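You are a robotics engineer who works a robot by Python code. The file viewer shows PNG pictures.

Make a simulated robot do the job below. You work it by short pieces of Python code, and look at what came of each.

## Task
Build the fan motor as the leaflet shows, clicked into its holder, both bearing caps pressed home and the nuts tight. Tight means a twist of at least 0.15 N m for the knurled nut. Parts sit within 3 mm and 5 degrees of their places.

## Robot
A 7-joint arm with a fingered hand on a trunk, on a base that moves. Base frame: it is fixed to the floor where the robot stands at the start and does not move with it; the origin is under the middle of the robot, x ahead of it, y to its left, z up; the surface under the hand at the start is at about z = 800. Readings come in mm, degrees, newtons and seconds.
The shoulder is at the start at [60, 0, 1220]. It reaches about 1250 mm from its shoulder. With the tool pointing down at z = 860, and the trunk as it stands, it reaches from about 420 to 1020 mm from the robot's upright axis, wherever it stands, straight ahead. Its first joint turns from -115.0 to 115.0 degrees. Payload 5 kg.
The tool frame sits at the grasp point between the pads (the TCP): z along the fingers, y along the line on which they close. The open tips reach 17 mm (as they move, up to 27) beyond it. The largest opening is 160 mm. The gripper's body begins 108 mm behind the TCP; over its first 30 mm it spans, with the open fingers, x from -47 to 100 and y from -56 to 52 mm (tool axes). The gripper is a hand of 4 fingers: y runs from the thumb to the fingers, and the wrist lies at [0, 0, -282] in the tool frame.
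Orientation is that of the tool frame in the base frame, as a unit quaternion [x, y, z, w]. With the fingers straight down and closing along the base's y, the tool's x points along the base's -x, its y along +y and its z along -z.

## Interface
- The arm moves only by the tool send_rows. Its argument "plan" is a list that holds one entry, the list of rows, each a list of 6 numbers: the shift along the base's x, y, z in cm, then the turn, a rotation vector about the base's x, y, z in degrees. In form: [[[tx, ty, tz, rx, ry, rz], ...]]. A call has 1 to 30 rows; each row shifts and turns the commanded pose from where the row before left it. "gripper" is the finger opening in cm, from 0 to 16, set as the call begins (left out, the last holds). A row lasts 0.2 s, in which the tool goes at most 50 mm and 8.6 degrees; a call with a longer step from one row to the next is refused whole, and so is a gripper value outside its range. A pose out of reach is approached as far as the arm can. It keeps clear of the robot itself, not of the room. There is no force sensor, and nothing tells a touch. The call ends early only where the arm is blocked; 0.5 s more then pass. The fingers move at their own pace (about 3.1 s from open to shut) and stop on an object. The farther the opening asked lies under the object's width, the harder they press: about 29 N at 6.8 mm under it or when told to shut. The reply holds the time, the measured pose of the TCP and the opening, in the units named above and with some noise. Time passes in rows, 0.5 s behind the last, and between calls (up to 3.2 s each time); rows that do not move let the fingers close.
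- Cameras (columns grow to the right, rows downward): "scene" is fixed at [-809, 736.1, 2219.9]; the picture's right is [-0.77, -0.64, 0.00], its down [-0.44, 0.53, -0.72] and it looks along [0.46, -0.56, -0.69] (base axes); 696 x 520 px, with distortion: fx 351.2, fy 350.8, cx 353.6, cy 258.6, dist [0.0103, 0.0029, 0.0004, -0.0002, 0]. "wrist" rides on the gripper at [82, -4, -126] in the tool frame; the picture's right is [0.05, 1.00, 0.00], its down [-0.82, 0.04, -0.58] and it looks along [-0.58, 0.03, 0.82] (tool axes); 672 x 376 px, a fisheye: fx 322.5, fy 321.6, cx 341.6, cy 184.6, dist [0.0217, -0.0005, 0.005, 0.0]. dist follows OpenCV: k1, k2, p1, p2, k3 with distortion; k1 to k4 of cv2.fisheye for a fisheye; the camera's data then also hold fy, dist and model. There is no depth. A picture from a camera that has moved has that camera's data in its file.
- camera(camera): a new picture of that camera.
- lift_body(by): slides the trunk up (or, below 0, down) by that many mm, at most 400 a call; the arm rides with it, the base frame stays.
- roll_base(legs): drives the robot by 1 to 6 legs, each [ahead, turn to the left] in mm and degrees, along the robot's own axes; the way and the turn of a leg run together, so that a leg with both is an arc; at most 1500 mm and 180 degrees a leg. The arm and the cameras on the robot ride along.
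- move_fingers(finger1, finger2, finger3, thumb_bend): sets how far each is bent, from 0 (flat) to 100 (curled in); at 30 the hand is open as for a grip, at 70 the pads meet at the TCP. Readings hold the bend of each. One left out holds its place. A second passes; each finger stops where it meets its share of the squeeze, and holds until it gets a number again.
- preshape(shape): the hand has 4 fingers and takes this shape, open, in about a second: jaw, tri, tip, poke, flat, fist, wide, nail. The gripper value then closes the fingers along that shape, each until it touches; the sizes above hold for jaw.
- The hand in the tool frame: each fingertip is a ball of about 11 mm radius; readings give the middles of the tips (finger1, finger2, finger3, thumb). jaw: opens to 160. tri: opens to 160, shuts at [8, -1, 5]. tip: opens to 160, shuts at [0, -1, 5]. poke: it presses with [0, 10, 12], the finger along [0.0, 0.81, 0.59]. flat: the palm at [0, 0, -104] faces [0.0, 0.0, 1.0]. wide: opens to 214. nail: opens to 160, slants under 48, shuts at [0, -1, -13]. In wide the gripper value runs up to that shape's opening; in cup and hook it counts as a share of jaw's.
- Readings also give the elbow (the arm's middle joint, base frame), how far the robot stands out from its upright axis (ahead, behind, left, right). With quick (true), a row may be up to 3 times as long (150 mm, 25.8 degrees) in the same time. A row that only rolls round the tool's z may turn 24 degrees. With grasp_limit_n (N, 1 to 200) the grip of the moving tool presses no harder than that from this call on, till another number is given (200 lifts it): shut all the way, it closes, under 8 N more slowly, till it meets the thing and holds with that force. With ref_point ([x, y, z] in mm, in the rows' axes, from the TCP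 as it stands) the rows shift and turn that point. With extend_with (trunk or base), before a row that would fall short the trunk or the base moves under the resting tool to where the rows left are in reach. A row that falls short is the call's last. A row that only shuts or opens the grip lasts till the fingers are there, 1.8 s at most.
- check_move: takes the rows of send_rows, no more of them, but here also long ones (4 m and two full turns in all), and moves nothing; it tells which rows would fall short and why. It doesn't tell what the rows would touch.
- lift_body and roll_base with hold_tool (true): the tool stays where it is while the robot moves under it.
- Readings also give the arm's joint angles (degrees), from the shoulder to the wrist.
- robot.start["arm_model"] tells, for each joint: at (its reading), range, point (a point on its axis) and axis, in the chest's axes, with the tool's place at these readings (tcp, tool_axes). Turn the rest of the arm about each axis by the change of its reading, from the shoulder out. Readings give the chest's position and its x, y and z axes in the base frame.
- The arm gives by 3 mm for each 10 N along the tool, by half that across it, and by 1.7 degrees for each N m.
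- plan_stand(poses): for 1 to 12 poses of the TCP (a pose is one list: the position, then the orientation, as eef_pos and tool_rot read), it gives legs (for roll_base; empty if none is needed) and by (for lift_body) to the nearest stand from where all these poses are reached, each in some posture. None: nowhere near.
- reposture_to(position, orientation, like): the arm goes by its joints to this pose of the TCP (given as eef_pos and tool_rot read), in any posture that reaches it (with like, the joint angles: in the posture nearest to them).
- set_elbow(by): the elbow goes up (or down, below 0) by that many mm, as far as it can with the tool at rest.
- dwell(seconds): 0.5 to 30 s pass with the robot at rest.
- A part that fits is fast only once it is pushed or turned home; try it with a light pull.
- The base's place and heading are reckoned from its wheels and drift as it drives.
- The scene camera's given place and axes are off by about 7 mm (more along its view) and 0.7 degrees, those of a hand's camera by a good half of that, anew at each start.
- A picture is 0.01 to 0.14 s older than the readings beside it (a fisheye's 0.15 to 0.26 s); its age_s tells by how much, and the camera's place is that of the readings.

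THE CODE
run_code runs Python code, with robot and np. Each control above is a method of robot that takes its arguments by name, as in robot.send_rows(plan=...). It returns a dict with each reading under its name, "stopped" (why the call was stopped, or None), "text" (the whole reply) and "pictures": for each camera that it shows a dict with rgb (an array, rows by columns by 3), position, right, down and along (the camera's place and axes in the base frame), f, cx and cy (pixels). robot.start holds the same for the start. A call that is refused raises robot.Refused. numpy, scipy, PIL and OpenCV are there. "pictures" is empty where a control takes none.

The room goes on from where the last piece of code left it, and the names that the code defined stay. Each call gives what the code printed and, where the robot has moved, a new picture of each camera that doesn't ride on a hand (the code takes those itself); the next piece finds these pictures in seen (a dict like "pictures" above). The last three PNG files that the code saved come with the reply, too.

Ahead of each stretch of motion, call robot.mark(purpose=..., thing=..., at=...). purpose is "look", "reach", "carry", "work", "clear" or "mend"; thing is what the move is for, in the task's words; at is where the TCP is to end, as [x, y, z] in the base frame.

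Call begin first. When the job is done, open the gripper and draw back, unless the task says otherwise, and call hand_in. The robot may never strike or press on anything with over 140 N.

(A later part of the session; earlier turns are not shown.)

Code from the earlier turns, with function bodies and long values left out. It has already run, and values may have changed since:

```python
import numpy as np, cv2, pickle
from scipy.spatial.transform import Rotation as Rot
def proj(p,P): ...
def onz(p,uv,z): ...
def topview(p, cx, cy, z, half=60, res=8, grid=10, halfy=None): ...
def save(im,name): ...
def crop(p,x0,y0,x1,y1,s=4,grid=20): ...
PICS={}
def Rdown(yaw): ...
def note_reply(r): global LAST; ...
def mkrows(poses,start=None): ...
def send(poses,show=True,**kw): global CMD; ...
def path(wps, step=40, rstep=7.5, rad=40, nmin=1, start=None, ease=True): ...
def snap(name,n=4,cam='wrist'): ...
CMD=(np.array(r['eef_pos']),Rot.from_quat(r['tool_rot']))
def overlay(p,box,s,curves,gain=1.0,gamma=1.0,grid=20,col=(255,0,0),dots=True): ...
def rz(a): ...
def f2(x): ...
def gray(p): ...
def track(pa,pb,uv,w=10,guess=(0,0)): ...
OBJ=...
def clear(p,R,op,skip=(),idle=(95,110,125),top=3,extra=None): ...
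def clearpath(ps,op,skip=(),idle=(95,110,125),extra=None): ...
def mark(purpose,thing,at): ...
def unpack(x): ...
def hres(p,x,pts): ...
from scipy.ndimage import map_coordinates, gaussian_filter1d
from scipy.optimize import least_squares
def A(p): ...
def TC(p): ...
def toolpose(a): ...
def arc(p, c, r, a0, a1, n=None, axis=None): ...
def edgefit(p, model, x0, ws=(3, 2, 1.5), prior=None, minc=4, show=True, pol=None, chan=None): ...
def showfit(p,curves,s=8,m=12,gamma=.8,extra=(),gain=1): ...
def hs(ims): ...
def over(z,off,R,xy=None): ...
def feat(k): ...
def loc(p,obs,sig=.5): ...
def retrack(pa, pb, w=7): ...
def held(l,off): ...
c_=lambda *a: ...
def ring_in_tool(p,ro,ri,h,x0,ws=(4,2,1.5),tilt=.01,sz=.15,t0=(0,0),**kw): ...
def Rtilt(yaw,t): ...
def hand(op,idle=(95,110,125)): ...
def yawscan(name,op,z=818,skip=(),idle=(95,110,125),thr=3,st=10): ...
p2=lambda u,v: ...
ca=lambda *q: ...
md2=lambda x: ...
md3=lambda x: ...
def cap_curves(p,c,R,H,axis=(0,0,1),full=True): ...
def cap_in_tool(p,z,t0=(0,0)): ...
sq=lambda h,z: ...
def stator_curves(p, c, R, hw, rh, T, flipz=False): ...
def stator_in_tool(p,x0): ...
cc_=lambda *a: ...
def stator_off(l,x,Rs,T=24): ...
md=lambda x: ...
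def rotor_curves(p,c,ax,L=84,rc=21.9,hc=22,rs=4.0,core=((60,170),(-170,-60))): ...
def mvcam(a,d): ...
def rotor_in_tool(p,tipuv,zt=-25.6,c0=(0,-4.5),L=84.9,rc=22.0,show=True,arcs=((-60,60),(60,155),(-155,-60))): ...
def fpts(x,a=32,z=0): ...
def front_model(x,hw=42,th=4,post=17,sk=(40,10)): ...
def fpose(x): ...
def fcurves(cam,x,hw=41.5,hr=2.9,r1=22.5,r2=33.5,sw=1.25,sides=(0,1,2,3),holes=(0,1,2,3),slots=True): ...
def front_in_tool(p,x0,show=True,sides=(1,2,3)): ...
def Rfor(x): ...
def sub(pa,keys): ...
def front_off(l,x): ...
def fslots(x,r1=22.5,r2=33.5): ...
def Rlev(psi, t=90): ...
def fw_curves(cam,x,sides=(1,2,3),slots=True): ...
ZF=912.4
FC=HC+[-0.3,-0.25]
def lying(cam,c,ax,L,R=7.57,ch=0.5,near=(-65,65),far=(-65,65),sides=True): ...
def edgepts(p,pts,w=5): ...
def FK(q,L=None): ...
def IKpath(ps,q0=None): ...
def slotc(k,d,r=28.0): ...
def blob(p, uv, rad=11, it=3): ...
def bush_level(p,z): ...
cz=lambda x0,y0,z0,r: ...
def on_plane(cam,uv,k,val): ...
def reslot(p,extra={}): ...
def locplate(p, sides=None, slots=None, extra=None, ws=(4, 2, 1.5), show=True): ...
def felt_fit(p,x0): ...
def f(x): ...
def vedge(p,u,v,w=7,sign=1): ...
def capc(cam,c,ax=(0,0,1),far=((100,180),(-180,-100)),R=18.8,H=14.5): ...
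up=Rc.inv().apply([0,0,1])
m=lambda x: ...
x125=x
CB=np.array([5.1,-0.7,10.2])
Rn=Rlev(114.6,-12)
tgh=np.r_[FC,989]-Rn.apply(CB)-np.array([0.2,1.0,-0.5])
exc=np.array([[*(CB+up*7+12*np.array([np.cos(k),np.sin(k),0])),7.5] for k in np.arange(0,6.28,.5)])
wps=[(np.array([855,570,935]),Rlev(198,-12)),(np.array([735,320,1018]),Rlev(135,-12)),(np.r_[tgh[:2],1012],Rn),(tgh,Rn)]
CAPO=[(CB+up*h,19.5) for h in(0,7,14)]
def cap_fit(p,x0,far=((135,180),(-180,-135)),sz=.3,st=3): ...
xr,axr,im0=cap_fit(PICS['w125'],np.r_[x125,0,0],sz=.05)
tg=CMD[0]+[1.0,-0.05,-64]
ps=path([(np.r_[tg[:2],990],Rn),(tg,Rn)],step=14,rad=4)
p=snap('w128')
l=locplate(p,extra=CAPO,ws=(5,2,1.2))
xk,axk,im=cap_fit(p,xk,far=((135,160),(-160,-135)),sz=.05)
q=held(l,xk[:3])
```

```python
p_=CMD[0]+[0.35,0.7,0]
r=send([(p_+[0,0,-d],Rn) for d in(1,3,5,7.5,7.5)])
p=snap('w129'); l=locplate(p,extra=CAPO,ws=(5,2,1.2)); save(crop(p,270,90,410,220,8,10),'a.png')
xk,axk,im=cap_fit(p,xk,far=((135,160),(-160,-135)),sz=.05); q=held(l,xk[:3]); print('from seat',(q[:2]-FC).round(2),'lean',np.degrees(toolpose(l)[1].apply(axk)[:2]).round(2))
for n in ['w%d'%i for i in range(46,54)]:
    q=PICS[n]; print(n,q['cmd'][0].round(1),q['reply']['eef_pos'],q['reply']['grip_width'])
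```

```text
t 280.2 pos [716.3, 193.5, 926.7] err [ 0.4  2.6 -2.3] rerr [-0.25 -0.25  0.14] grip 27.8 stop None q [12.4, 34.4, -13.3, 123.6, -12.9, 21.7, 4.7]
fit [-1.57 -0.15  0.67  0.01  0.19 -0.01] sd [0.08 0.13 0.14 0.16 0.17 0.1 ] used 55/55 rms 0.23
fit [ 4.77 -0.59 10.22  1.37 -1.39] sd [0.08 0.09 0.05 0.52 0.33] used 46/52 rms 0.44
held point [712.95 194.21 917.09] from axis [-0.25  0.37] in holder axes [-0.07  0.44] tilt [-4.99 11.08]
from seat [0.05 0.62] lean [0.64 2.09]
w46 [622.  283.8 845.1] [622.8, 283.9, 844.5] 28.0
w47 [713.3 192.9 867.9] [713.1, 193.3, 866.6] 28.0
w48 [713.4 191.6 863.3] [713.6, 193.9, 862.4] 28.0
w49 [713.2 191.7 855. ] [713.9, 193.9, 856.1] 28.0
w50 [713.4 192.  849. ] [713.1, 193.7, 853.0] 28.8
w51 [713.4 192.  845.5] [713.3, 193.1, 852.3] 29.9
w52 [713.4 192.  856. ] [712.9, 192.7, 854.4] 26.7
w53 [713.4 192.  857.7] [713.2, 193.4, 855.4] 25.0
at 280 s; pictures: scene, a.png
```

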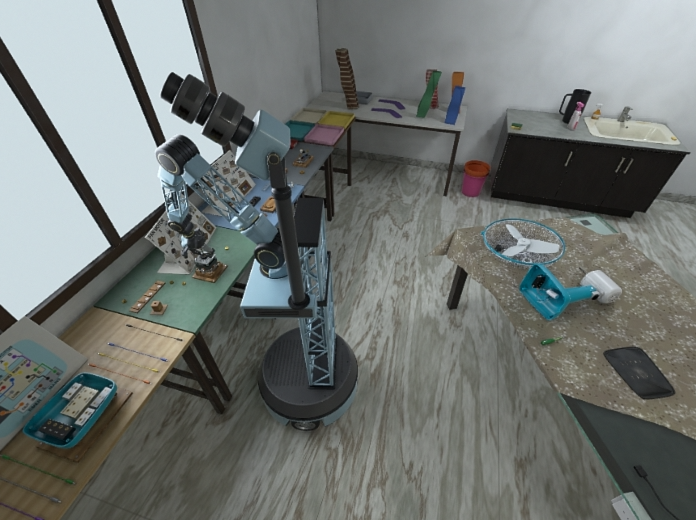

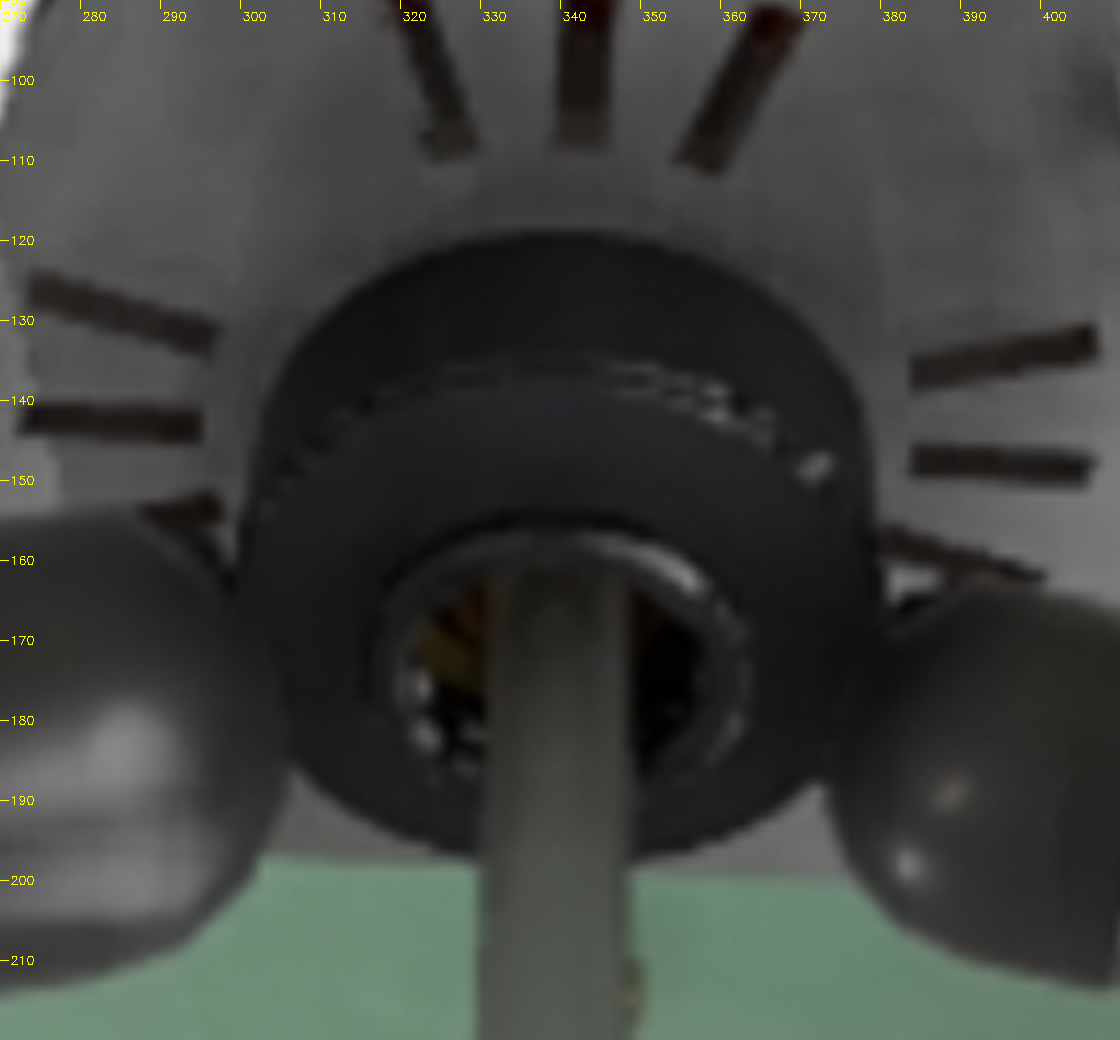

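```python
p_=CMD[0]+[0,-0.35,0]
mark('work','bearing cap',[p_[0],p_[1],922])
r=send([(p_+[0,0,-d],Rn) for d in(1.5,3.5,5.5,7.5,9.5,11.5,11.5)],gripper=0,grasp_limit_n=20)
p=snap('w130'); l=locplate(p,extra=CAPO,ws=(5,2,1.2)); save(crop(p,270,90,410,220,8,10),'a.png')
def cap_world(p,l,z0):
    m=lambda x:capc(l,[FC[0]+x[0],FC[1]+x[1],x[2]],far=((135,160),(-160,-135)))[:3]
    x=edgefit(l,m,[0,0,z0],ws=(4,2,1.5),minc=2,prior=lambda x:x[:2]/.03*np.array([1,1])); 
    # with the cap held to the seat's axis, only its height is free
    m1=lambda x:capc(l,[*FC,x[0]],far=((135,160),(-160,-135)))[:3]
    z=edgefit(l,m1,[z0],ws=(4,2,1.5),minc=2,show=False)[0]; print('cap bottom above plate',round(z-ZF,2)); return z,showfit(l,m1([z]),7,gamma=.6)
z,im=cap_world(p,l,913); save(im,'b.png')
```

```text
t 281.7 pos [715.4, 191.5, 924.5] err [-0.5  0.9  7. ] rerr [-0.02 -0.11  0.2 ] grip 28.7 stop None q [12.6, 34.9, -13.2, 123.6, -12.8, 21.1, 4.7]
fit [-0.69 -0.1   0.01  0.03  0.03  0.05] sd [0.09 0.14 0.15 0.17 0.13 0.11] used 53/53 rms 0.27
fit [  0.02   0.   913.08] sd [0.04 0.03 0.07] used 31/31 rms 0.20
cap bottom above plate 0.69
at 282 s; pictures: scene, a.png, b.png
```

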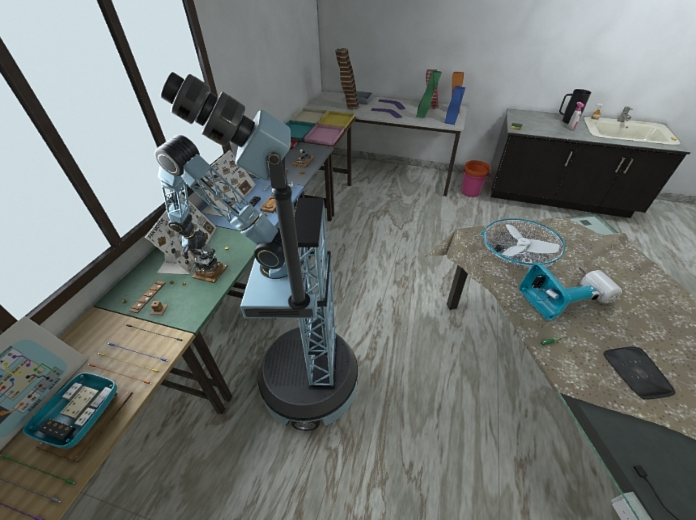

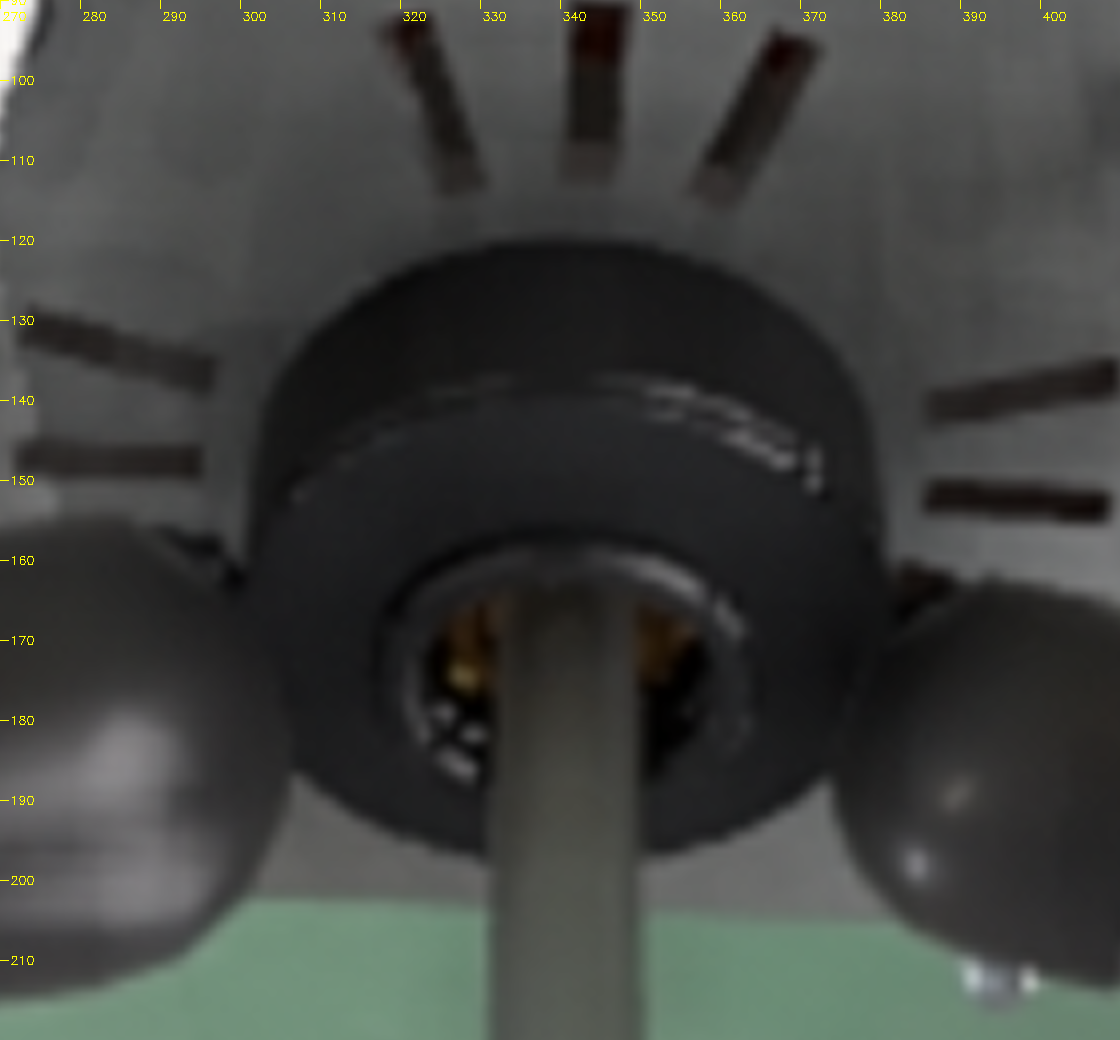

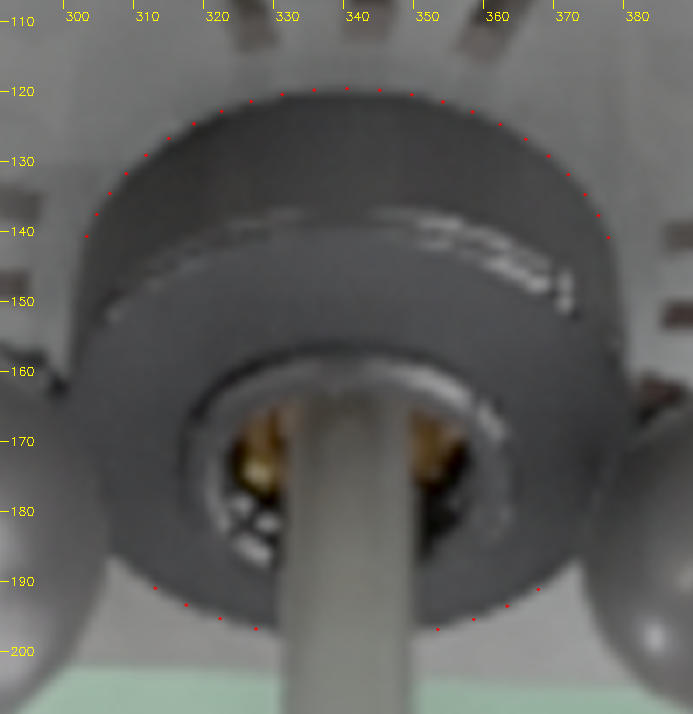

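```python
p_=CMD[0].copy()
r=send([(p_+[0,0,-2],Rn)]*2)
p=snap('w131'); l=locplate(p,extra=CAPO,ws=(4,2,1.2)); z,im1=cap_world(p,l,913)
r=send([(p_+[0,0,d],Rn) for d in(2,6,9.5,12,12)])
p=snap('w132'); l=locplate(p,extra=CAPO,ws=(5,2,1.2)); z,im2=cap_world(p,l,913)
save(hs([crop(PICS[n],245,30,445,230,4,10) for n in('w131','w132')]),'a.png')
```

```text
t 282.2 pos [716.4, 192.3, 921.9] err [0.5 1.7 6.4] rerr [-0.09 -0.2   0.21] grip 29.1 stop None q [12.6, 35.0, -13.2, 123.5, -12.8, 21.0, 4.7]
fit [-2.84  2.23  1.82 -0.03 -0.03 -0.03] sd [0.09 0.16 0.16 0.18 0.16 0.13] used 36/40 rms 0.22
fit [  0.     0.   909.08] sd [0.03 0.03 0.1 ] used 23/31 rms 0.47
cap bottom above plate -3.32
t 283.4 pos [715.2, 192.6, 927.4] err [-0.7  2.  -2.1] rerr [-0.29 -0.08  0.28] grip 25.9 stop None q [12.4, 34.4, -13.3, 123.6, -12.8, 21.8, 4.6]
fit [-0.9  -0.37 -4.13  1.4  -0.35  0.05] sd [0.1  0.17 0.18 0.36 0.21 0.11] used 57/59 rms 0.22
fit [  0.01  -0.   913.07] sd [0.03 0.03 0.08] used 31/31 rms 0.21
cap bottom above plate 0.69
at 284 s; pictures: scene, a.png
```

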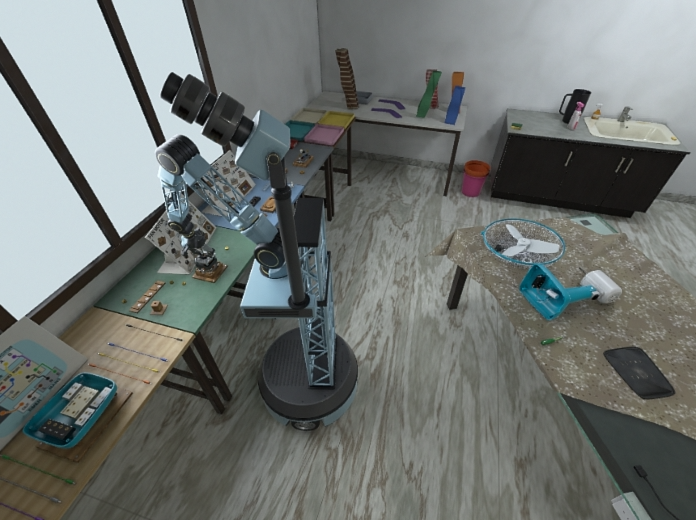

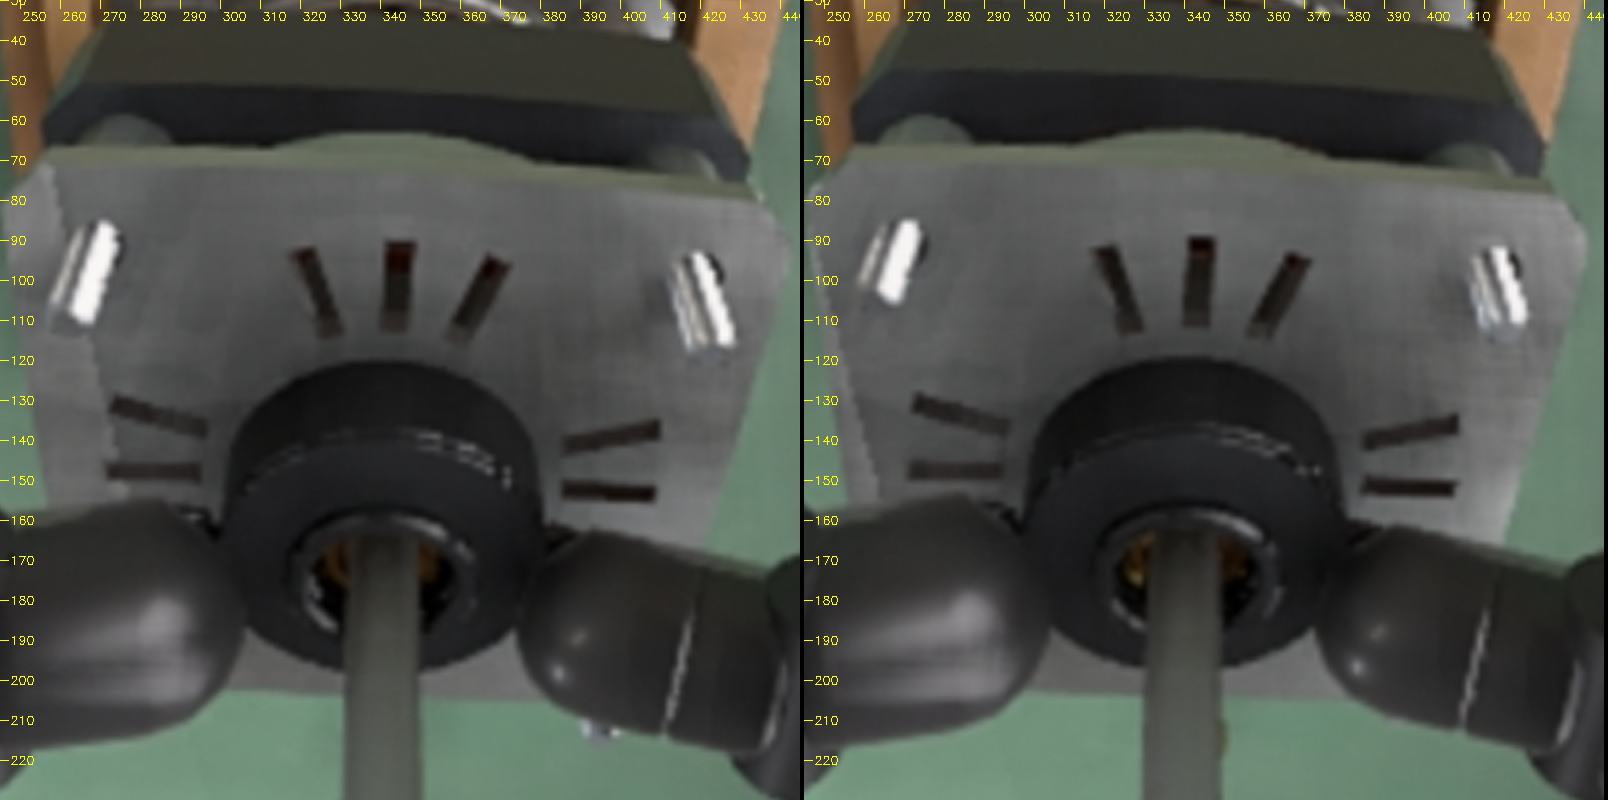

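```python
p_=CMD[0].copy()
r=send([(p_+[0,0,-d],Rn) for d in(2.5,5,6.5)])
p_=CMD[0].copy()
mark('clear','bearing cap',[p_[0],p_[1],1002])
ps=[(p_+[0,0,.5],Rn)]*3+path([(np.r_[p_[:2],960],Rn),(np.r_[p_[:2]+[0,3],1002],Rlev(114.6,-4))],step=28,start=(p_,Rn))
r=send(ps+[ps[-1]],gripper=4.2,grasp_limit_n=200)
p=snap('w133'); l=locplate(p,ws=(5,2,1.2),extra=[]); z,im=cap_world(p,l,913); save(crop(p,250,0,430,180,6,10),'a.png')
OBJ['fcap']=(FC[0],FC[1],19,800,ZF+16.5)
save(hs([topview(A(PICS['w3']),800,510,806,70,6,20,halfy=120)]),'b.png')
```

```text
t 284.3 pos [716.0, 192.5, 923.6] err [0.1 1.9 0.6] rerr [-0.29 -0.08  0.28] grip 26.2 stop None q [12.4, 34.8, -13.3, 123.6, -12.8, 21.3, 4.7]
t 287.2 pos [715.1, 195.9, 999.9] err [-0.8  2.3 -2.1] rerr [-0.12 -0.14  0.35] grip 40.5 stop None q [24.0, 25.8, -4.1, 122.2, -4.4, 31.1, -7.9]
fit [-1.35 -0.17  1.11 -0.07 -0.02  0.29] sd [0.26 0.3  0.23 0.18 0.16 0.09] used 93/96 rms 0.28
fit [  0.01  -0.   913.11] sd [0.03 0.03 0.2 ] used 31/31 rms 0.19
cap bottom above plate 0.71
at 287 s; pictures: scene, a.png, b.png
```

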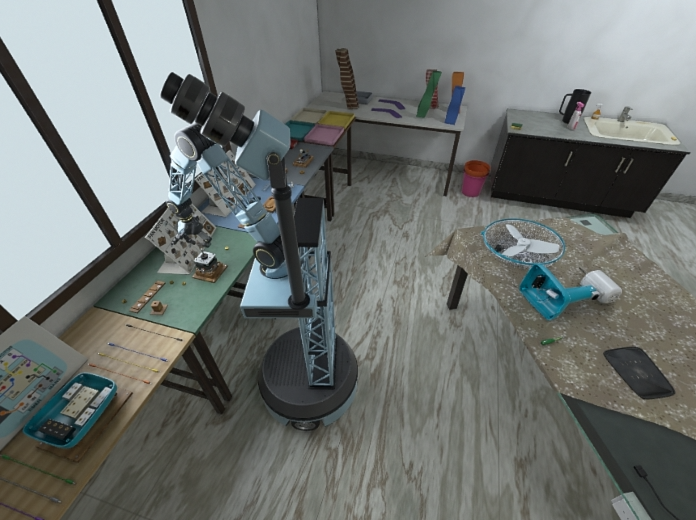

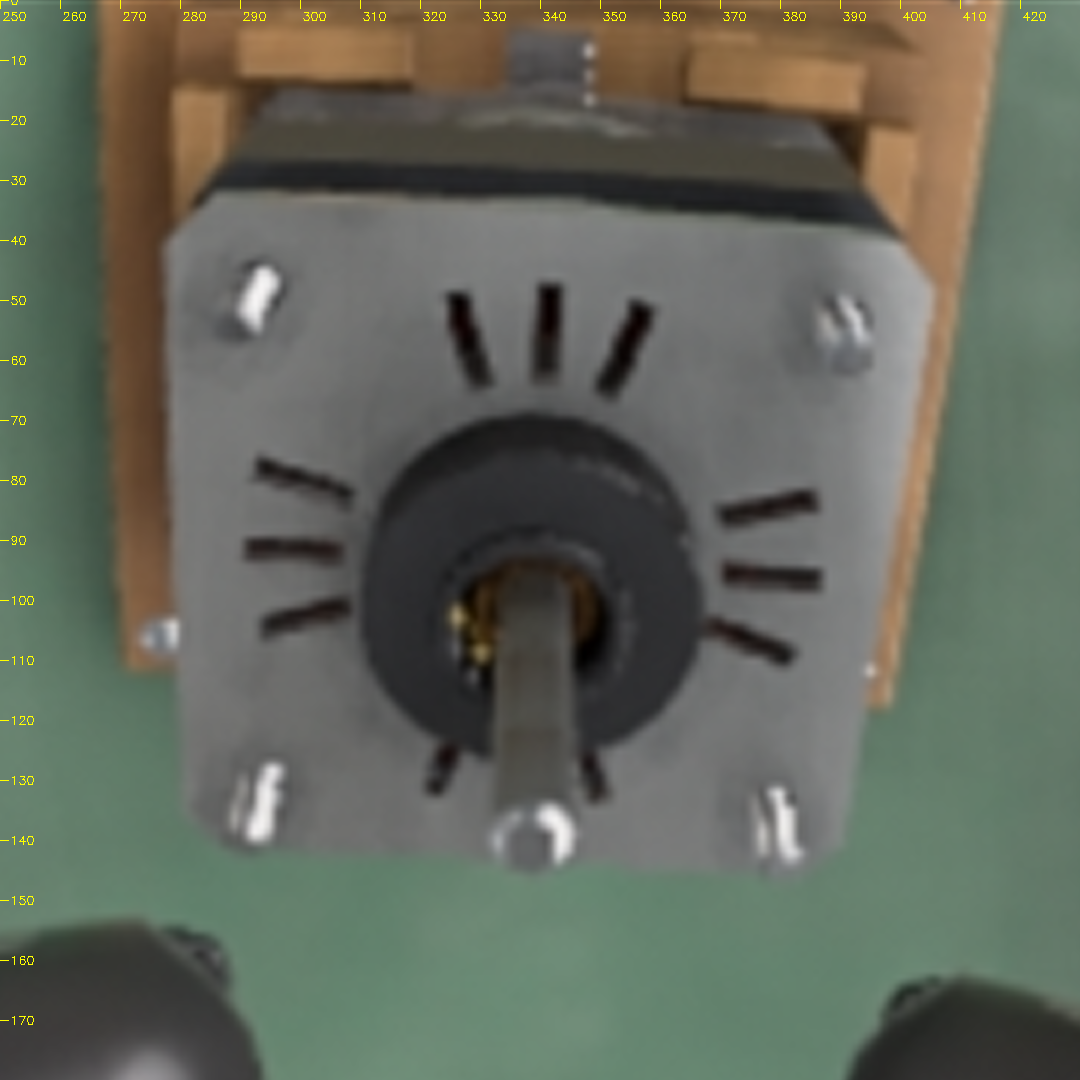

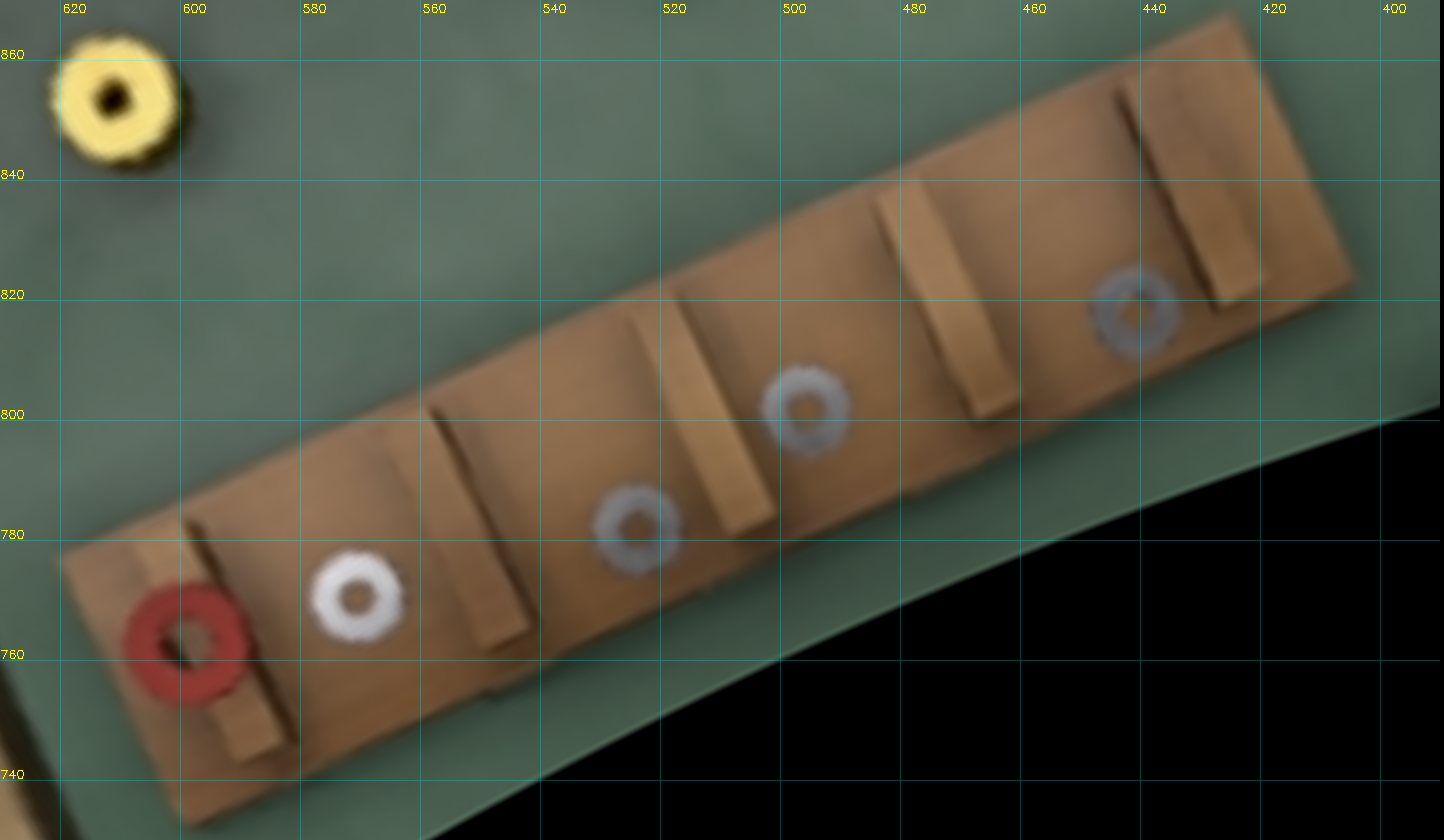

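```python
WS={'W1':(816.3,440),'W2':(799.8,494.6),'W3':(780.3,522.4),'W4':(768.4,569.0)}
uT=np.array([0.909,0.416]); vT=np.array([-0.416,0.909])
for i in range(5):
    c_=np.array([760.3,593.3])+vT*(-44*i)-uT*0.0; OBJ['rail%d'%i]=(c_[0],c_[1],20,4,24.6,800,814)
OBJ['tray']=(797.3,513,24,108,24.6,800,806)
Rm_=Rdown(-65.4)
def hover_at(xy,R,z): return np.r_[xy,z]-R.apply([0,-1.4,0])-[0,1.2,0]
tgw=hover_at(WS['W4'],Rm_,843)
print(clear(np.r_[tgw[:2]+[0,1.2],807.5],Rm_,16,skip=('tray',),idle=(100,125)))
wps=[(np.array([725,320,1005]),Rm_),(np.array([764,548,915]),Rm_),(tgw,Rm_)]
ps=path(wps,step=45,rstep=6,rad=70); print(len(ps),clearpath(ps,25,idle=(125,)))
mark('reach','steel washer',[tgw[0],tgw[1],807.5])
r=send(ps+[ps[-1]]*2,gripper=1.7)
p=snap('w134'); save(crop(p,200,0,480,280,4,10),'a.png'); print(LAST['fingertips'])
```

```text
[(3.4, 'rail1'), (8.7, 'nutD'), (9.7, 'rail0')]
11 [(22.4, 'leaflet'), (26.0, 'shaft'), (29.9, 'rail1'), (33.5, 'standpost'), (33.8, 'rail0')]
t 289.9 pos [769.5, 570.2, 840.4] err [-0.2  1.8 -2.6] rerr [-0.19  0.12  0.15] grip 16.1 stop None q [1.1, 56.5, -0.6, 85.3, 0.7, 38.5, 14.1]
[[29.9, 124.2, -15.2], [-0.2, 19.4, -12.2], [-29.6, 123.7, -15.0], [0.5, -20.6, -14.3]]
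at 290 s; pictures: scene, a.png
```

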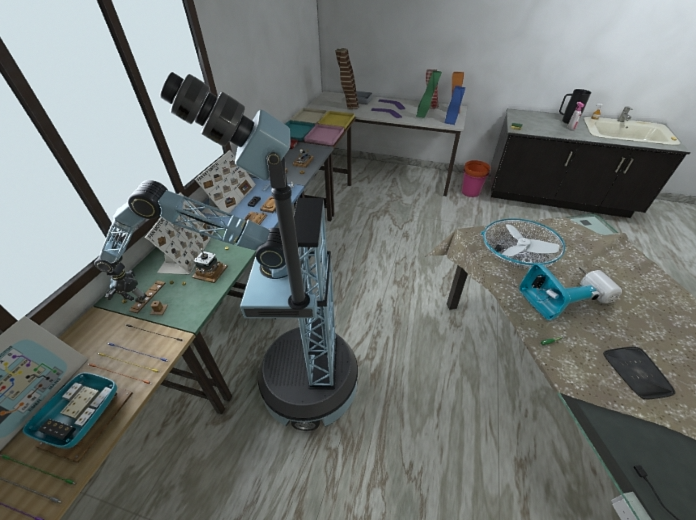

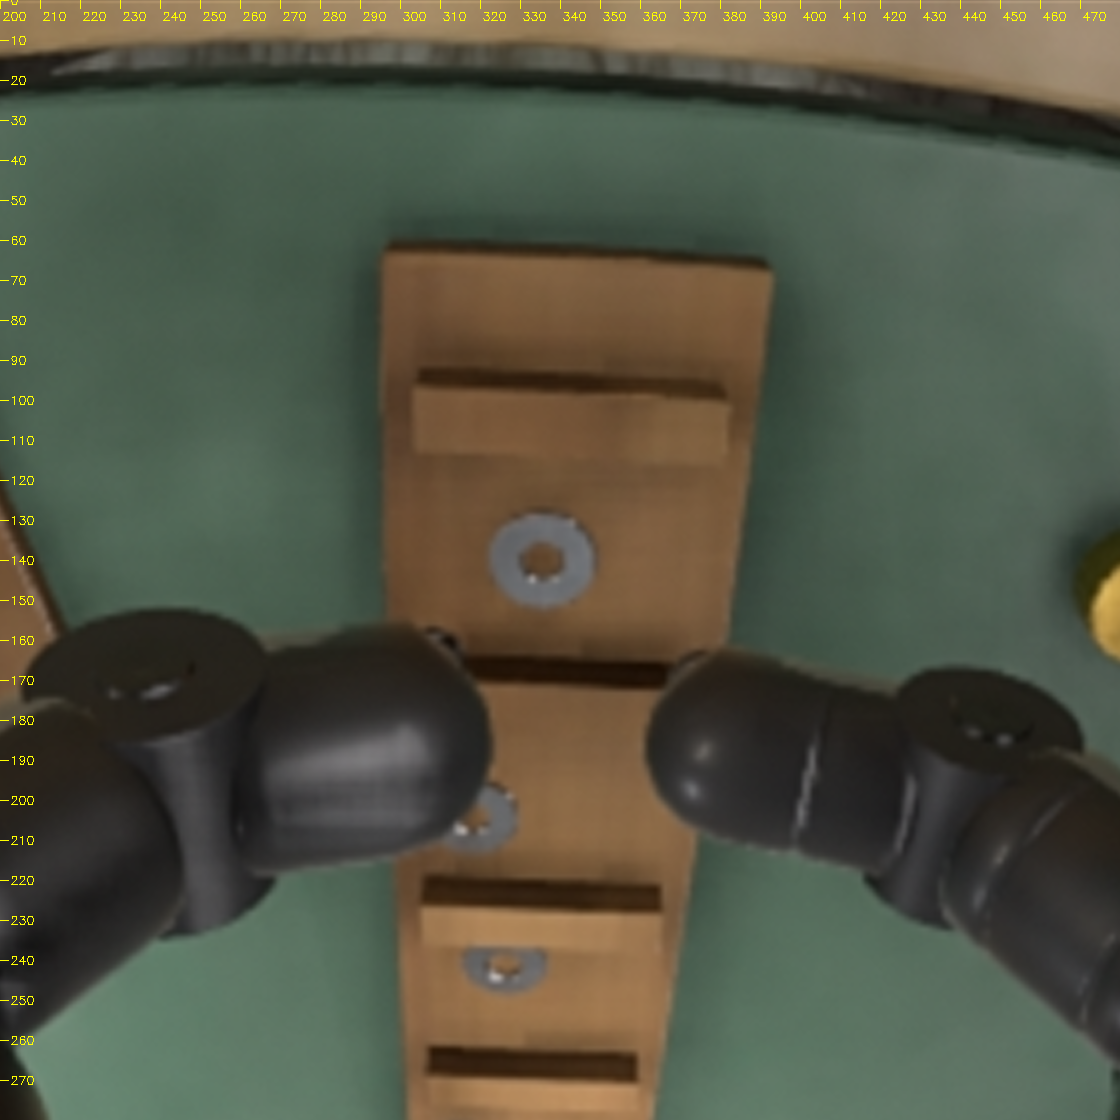

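```python
a=A(p); e,Rt=toolpose(a)
# tray frame: origin at the middle of rail 0 (floor level), x along the rails (24.6), y toward the red washer's end
def tray_lines(T,cam,dims=None):
    W,RLn,PT,RH,RW,END=TD if dims is None else dims
    o=np.array(T[:3]); Rz_=rz(T[3]); Wd=lambda P:o+np.array(P,float)@Rz_.T; L=[]; cl=(cam['position']-o)@Rz_
    for s in(1,-1):
        for i in range(5): L.append(Wd([[s*W,y,0] for y in np.linspace(-PT*i+(12 if i==0 else 34),-PT*i-(0 if i<4 else 10),8)]))
    for i in range(5):
        y0=-PT*i; s=1 if cl[1]>y0 else -1
        if abs(cl[1]-y0)>RW+8:
            for z in(0,RH): L.append(Wd([[x,y0+s*RW,z] for x in np.linspace(-RLn+3,RLn-3,10)]))
    return L
def visible(p,a,P,extra=(),m=3):
    t=TC(p); Hs=hand(p['reply']['grip_width'],(100,125)); Hs=Hs[Hs[:,2]>-100]
    uvh=proj(t,Hs[:,:3]); rad=Hs[:,3]/np.linalg.norm(Hs[:,:3]-t['position'],axis=1)*325+m+3
    q=proj(a,P); v=(q[:,0]>5)&(q[:,0]<667)&(q[:,1]>5)&(q[:,1]<365)&(np.linalg.norm(q[:,None]-uvh[None],axis=2)>rad[None]).all(1)
    for c_,r_ in extra: v&=np.linalg.norm(q-proj(a,c_)[0],axis=1)>r_*325/np.linalg.norm(c_-a['position'])+2
    return v
TD=[24,20,44,8,4,20]
T0=[760.3,593.3,806.5,24.6]
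L0=tray_lines(T0,a); keep=[visible(p,a,P,[(np.r_[w,807],8) for w in WS.values()]) for P in L0]
sel=lambda L:[P[k] for P,k in zip(L,keep) if k.sum()>=3]
m=lambda x:sel(tray_lines(x[:4],a,[x[4],20,x[5],x[6],4,20]))
x=edgefit(a,m,T0+[24,44,8],ws=(5,2.5,1.5),minc=2,prior=lambda x:np.array([(x[5]-44)/.02]))
save(overlay(p,(280,50,410,300),5,[proj(a,c) for c in m(x)],gamma=.8,grid=10),'a.png'); TX=x
mw=lambda y:[arc(a,[y[0],y[1],x[2]+1.2],y[2],70,290),arc(a,[y[0],y[1],x[2]],y[2],-50,50),arc(a,[y[0],y[1],x[2]+1.2],y[3],-80,80,12)]
y=edgefit(a,mw,[*onz(a,(335.6,139.7),x[2]+1)[0][:2],7.5,3],ws=(2.5,1.5),chan=[-.6,0,.8],minc=2); save(showfit(a,mw(y),16),'b.png'); print(e,Rt.inv().apply([y[0],y[1],x[2]]-e))
```

```text
fit [758.47 592.81 811.16  24.94  24.29  44.     6.96] sd [0.07 0.11 0.17 0.03 0.04 0.02 0.15] used 131/145 rms 0.47
fit [767.03 568.46   7.13   2.91] sd [0.05 0.05 0.04 0.07] used 64/64 rms 0.22
[769.59467927 569.8480984  841.68710569] [-0.1120923  -2.82977815 30.53106378]
at 290 s; pictures: a.png, b.png
```

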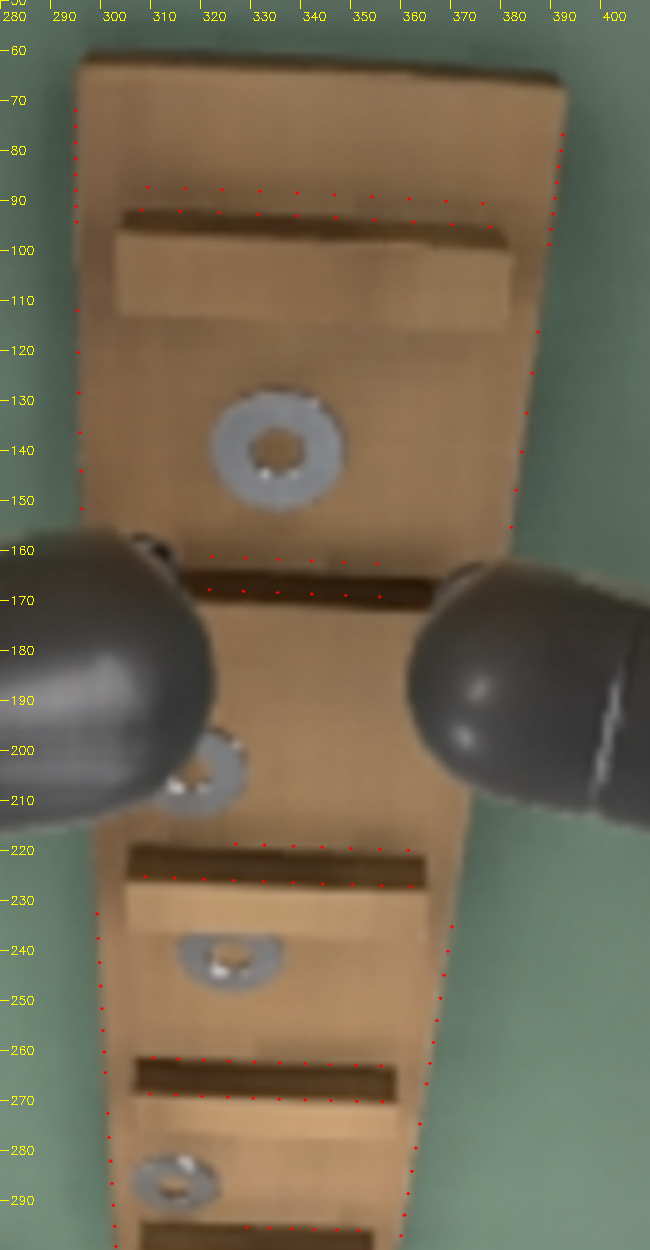

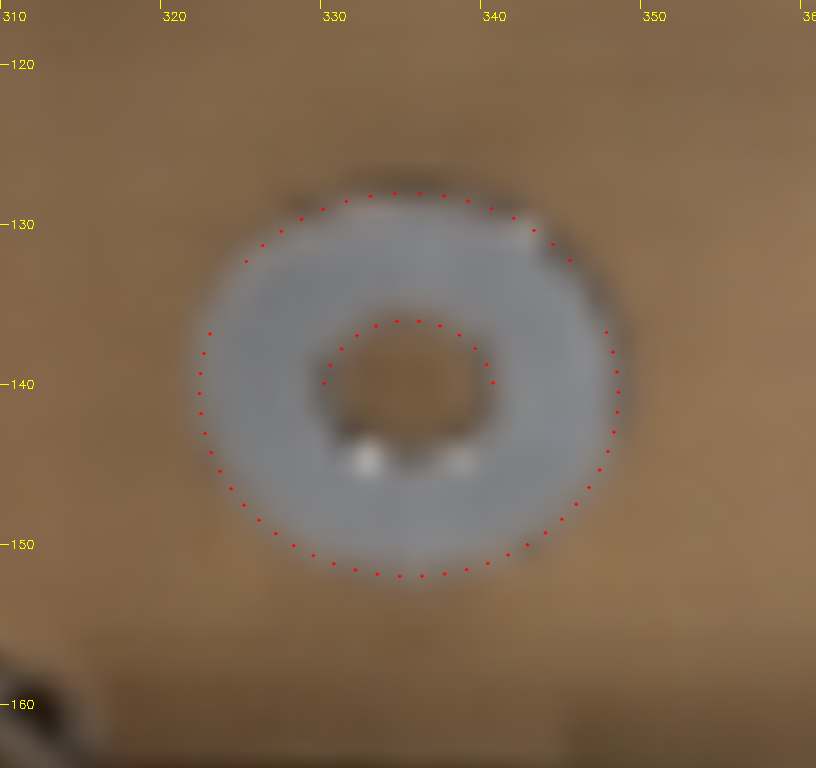

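```python
pk=[((-1,0,1,1),(303.3,96.2)),((1,0,1,1),(382.5,100.3)),((-1,0,-1,1),(303.8,113)),((1,0,-1,1),(381.5,116.2)),((-1,0,1,0),(304.6,91.6)),((1,0,1,0),(380.6,95.6)),
    ((-1,2,1,1),(305.2,226)),((1,2,1,1),(365.3,227.6)),((-1,2,1,0),(306,219)),((1,2,1,0),(365.3,221)),((-1,3,1,1),(306.8,268.5)),((1,3,1,1),(359.5,270)),((-1,3,1,0),(307.3,261.6)),((1,3,1,0),(359.3,263.2))]
def f(x):
    o=np.r_[x[:2],806.5]; return np.concatenate([proj(a,o+rz(x[2])@np.array([s*x[3],-i*x[4]+k*x[5],h*x[6]]))[0]-uv for (s,i,k,h),uv in pk])
so=least_squares(f,[760,593,24.6,20,44,4,8]); print(so.x.round(2),so.fun.round(1))
X=so.x; TD=[24.9,X[3],X[4],X[6],X[5],20]; T0=[X[0],X[1],806.5,X[2]]
L0=tray_lines(T0,a); keep=[visible(p,a,P,[(np.r_[w,807],8) for w in WS.values()]) for P in L0]
m=lambda x:sel(tray_lines([x[0],x[1],806.5,x[2]],a,[x[3],TD[1],x[4],x[5],TD[4],20]))
x=edgefit(a,m,[X[0],X[1],X[2],24.9,X[4],X[6]],ws=(2,1.5),minc=2)
save(overlay(p,(280,50,410,300),5,[proj(a,c) for c in m(x)],gamma=.8,grid=10),'a.png')
mw=lambda y:[arc(a,[y[0],y[1],807.7],y[2],70,290),arc(a,[y[0],y[1],806.5],y[2],-50,50),arc(a,[y[0],y[1],807.7],y[3],-80,80,12)]
y=edgefit(a,mw,[*onz(a,(335.6,139.7),807.5)[0][:2],7.5,3],ws=(2.5,1.5),chan=[-.6,0,.8],minc=2); print(e,Rt.inv().apply([y[0],y[1],806.5]-e))
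```

```text
[760.69 588.61  24.89  20.03  44.5    4.58   6.85] [ 0.2  0.1  0.  -0.2 -0.3 -0.3 -0.9  0.2  0.3  0.2  0.4 -0.1  0.  -0.2  0.5  0.5  0.  -0.2 -0.1  0.1 -0.2 -0.2  0.2  0.2 -0.1 -0.2  0.   0.1]
fit [760.53 588.58  24.96  25.06  44.52   7.1 ] sd [0.05 0.05 0.03 0.04 0.03 0.09] used 147/147 rms 0.22
fit [768.11 566.22   7.36   3.  ] sd [0.05 0.05 0.04 0.07] used 64/64 rms 0.21
[769.59467927 569.8480984  841.68710569] [-2.59188816 -2.77506595 35.20081893]
at 290 s; pictures: a.png
```

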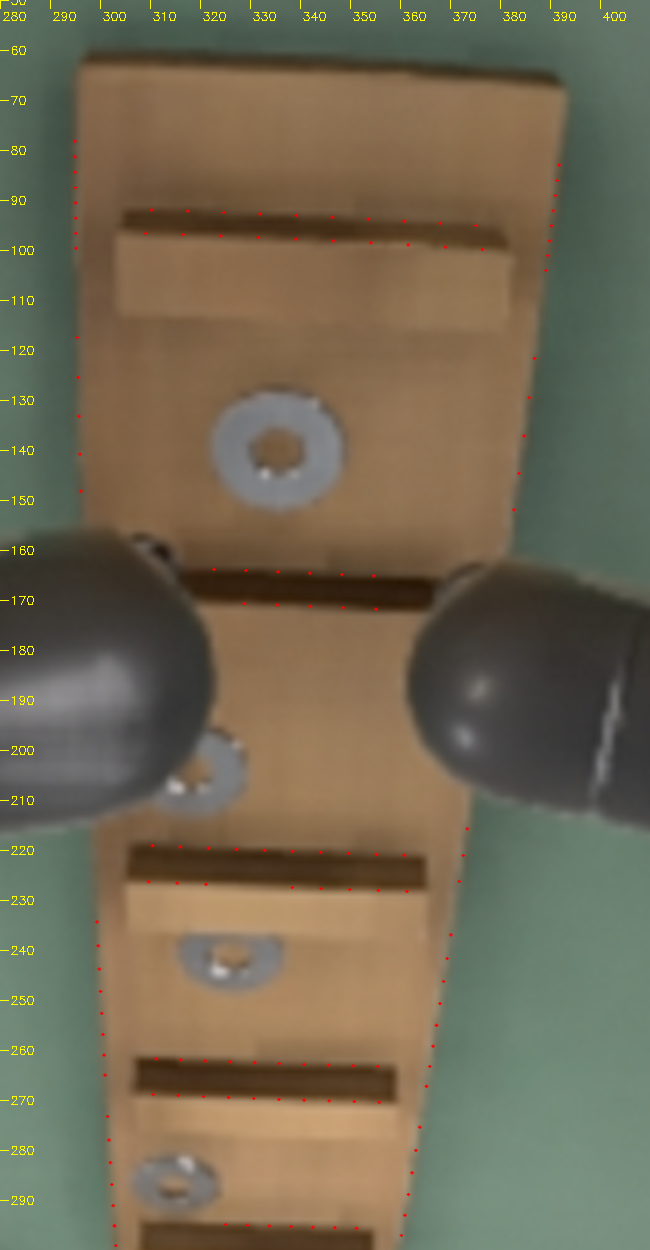

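```python
TD=[25.05,20,44.5,7.1,4.55,20]; TT=[760.53,588.58,806.5,24.96]
def tp(x,y,z=0): return np.array(TT[:3])+rz(TT[3])@np.array([x,y,z],float)
for i in range(5): OBJ['rail%d'%i]=(*tp(0,-44.5*i)[:2],20,4.55,TT[3],800,813.6)
OBJ['tray']=(*tp(0,-89)[:2],25,111,TT[3],800,806.5)
for k,uv in(('W4',(335.6,139.7)),('W3',(318.2,204.3)),('W2',(326.3,241.2)),('W1',(315.3,287.2))):
    WS[k]=onz(a,uv,807.6)[0][:2]; print(k,WS[k].round(1),((np.r_[WS[k],0]-tp(0,0))@rz(TT[3]))[:2].round(1))
def loctray(p,ws=(4,2,1.2),skip=(),show=True):
    a=A(p); e,Rt=toolpose(a); L=tray_lines(TT,a)
    kp=[visible(p,a,P,[(np.r_[w,807],8) for k,w in WS.items() if k not in skip]) for P in L]; L=[P[k] for P,k in zip(L,kp) if k.sum()>=3]
    def back(d):
        D=Rot.from_rotvec(d[3:],degrees=True).as_matrix(); return [(P-e-d[:3])@D+e for P in L]
    d0=np.zeros(6)
    # coarse search over the shift, then the fine fit
    g=np.sqrt(gray(p)*255); gm=np.hypot(*np.gradient(gaussian_filter1d(gaussian_filter1d(g,.8,0),.8,1)))
    best=max(((map_coordinates(np.minimum(gm,12),proj(a,np.vstack(back(np.r_[dx,dy,dz,0,0,0]))).T[::-1],order=1).mean(),dx,dy,dz) for dx in np.arange(-3,3.1,.75) for dy in np.arange(-3,3.1,.75) for dz in np.arange(-3,3.1,1.)))
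    d0[:3]=best[1:]
    d=edgefit(a,back,d0,ws=(1.8,1.2),prior=lambda d:np.r_[d[:3]/2.5,d[3:]/.18],minc=2,show=show)
    p['loc']=mvcam(a,d); p['curves']=L; return p['loc']
def washer_fit(l,xy,z=806.5,ws=(3,1.5)):
    mw=lambda y:[arc(l,[y[0],y[1],z+1.2],7.36,125,235),arc(l,[y[0],y[1],z],7.36,-60,60),arc(l,[y[0],y[1],z+1.2],3,-80,80,12)]
    y=edgefit(l,mw,xy,ws=ws,chan=[-.6,0,.8],minc=2); return y,mw(y)
tg=CMD[0]+Rm_.apply([-2.2,-1.2,31.0])
ps=path([(tg,Rm_)],step=12); r=send(ps+[ps[-1]])
p=snap('w135'); l=loctray(p); e,Rt=toolpose(l); y,cs=washer_fit(l,WS['W4']); print('washer in tool',Rt.inv().apply(np.r_[y,806.5]-e).round(2),LAST['fingertips'])
save(overlay(p,(270,90,410,270),6,[proj(l,c) for c in p['curves']+cs],gamma=.7,grid=10),'a.png')
```

```text
W4 [767.9 566.8] [ -2.5 -22.9]
W3 [779.5 519.9] [-11.8 -70.3]
W2 [799.2 491.6] [  -5.8 -104.3]
W1 [815.8 436.7] [ -14.  -161.1]
t 291.1 pos [769.1, 567.0, 810.7] err [-0.4  1.1 -1.3] rerr [-0.1   0.06  0.15] grip 16.1 stop None q [1.3, 59.0, -0.6, 84.9, 0.8, 36.3, 13.9]
fit [-0.77 -0.43 -0.14  0.26 -0.06  0.07] sd [0.06 0.09 0.16 0.09 0.15 0.03] used 142/142 rms 0.24
fit [768.19 566.18] sd [0.05 0.05] used 50/50 rms 0.28
washer in tool [-0.11 -0.11  4.52] [[29.9, 124.2, -15.2], [-0.2, 19.4, -12.2], [-29.6, 123.7, -15.0], [0.5, -20.6, -14.3]]
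at 291 s; pictures: scene, a.png
```

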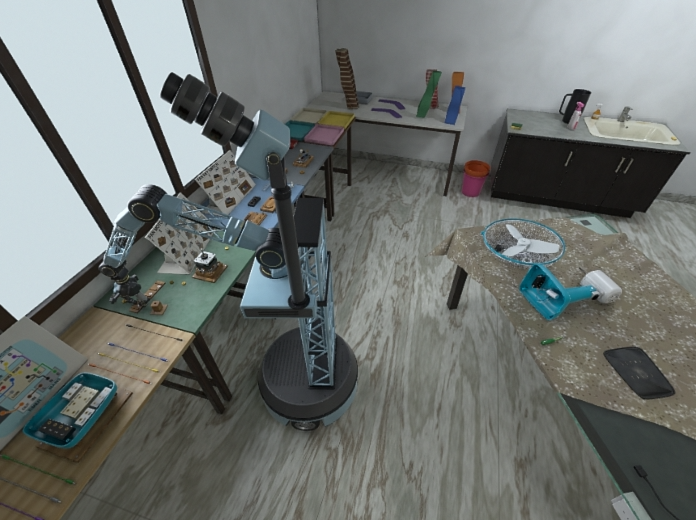

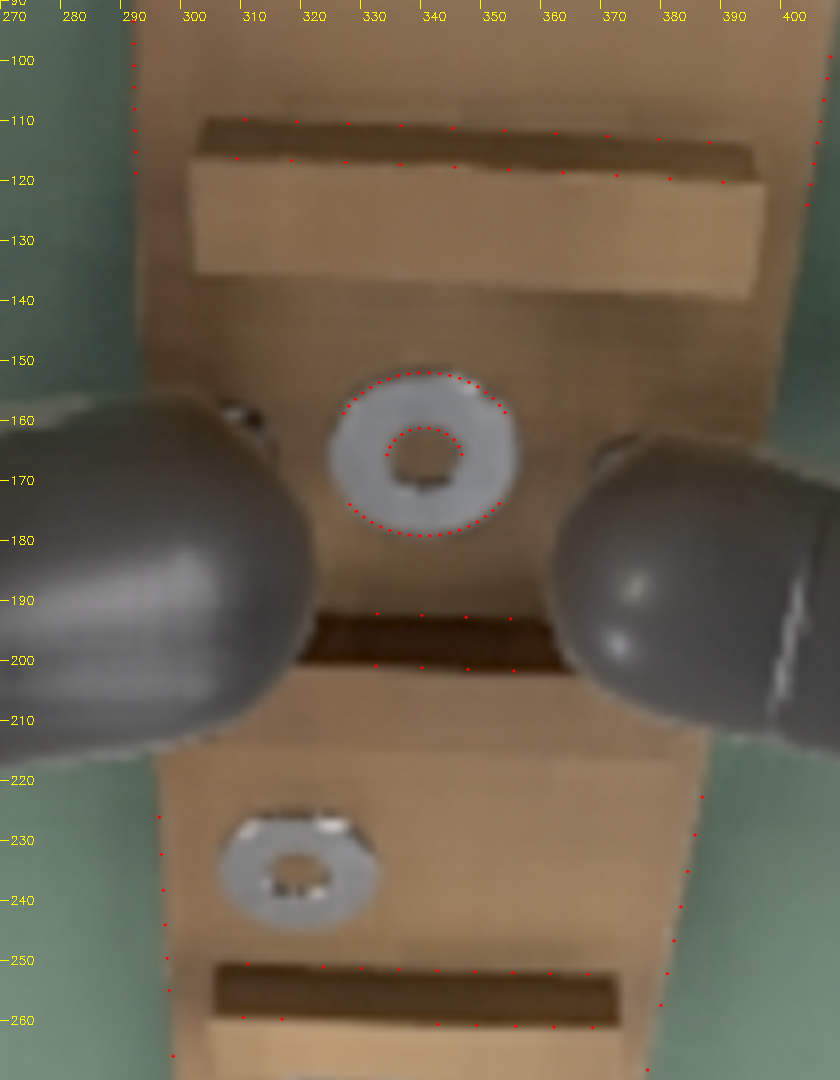

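```python
p_=CMD[0]+Rm_.apply([0,0.4,0])
r=send([(p_+[0,0,-d],Rm_) for d in(2.2,4,4)])
p=snap('w136'); l=loctray(p); e,Rt=toolpose(l); y,cs=washer_fit(l,WS['W4']); print('washer in tool',Rt.inv().apply(np.r_[y,806.5]-e).round(2),LAST['fingertips'])
def tipshift(pa,pb): return [ (track(pa,pb,u,w)[0]-u).round(2) for u,w in(((302,186),12),((240,170),14),((378,190),12),((445,180),14))]
print(tipshift(PICS['w135'],p))
save(hs([crop(PICS[n],290,135,400,215,7,10) for n in('w135','w136')]),'a.png')
```

```text
t 291.8 pos [768.8, 567.5, 807.1] err [-1.1  1.5 -0.9] rerr [-0.1   0.06  0.15] grip 16.1 stop None q [1.3, 59.4, -0.6, 84.7, 0.8, 36.1, 13.9]
fit [-0.76 -0.91 -0.42  0.3  -0.    0.03] sd [0.06 0.09 0.15 0.08 0.13 0.03] used 145/145 rms 0.23
fit [768.23 566.18] sd [0.05 0.04] used 50/50 rms 0.31
washer in tool [-0.07 -0.57  0.11] [[29.9, 124.2, -15.2], [-0.2, 19.4, -12.2], [-29.6, 123.7, -15.0], [0.5, -20.6, -14.3]]
[array([-0.13,  0.04]), array([-0.04, -0.05]), array([ 0.03, -0.06]), array([ 0.03, -0.16])]
at 292 s; pictures: scene, a.png
```

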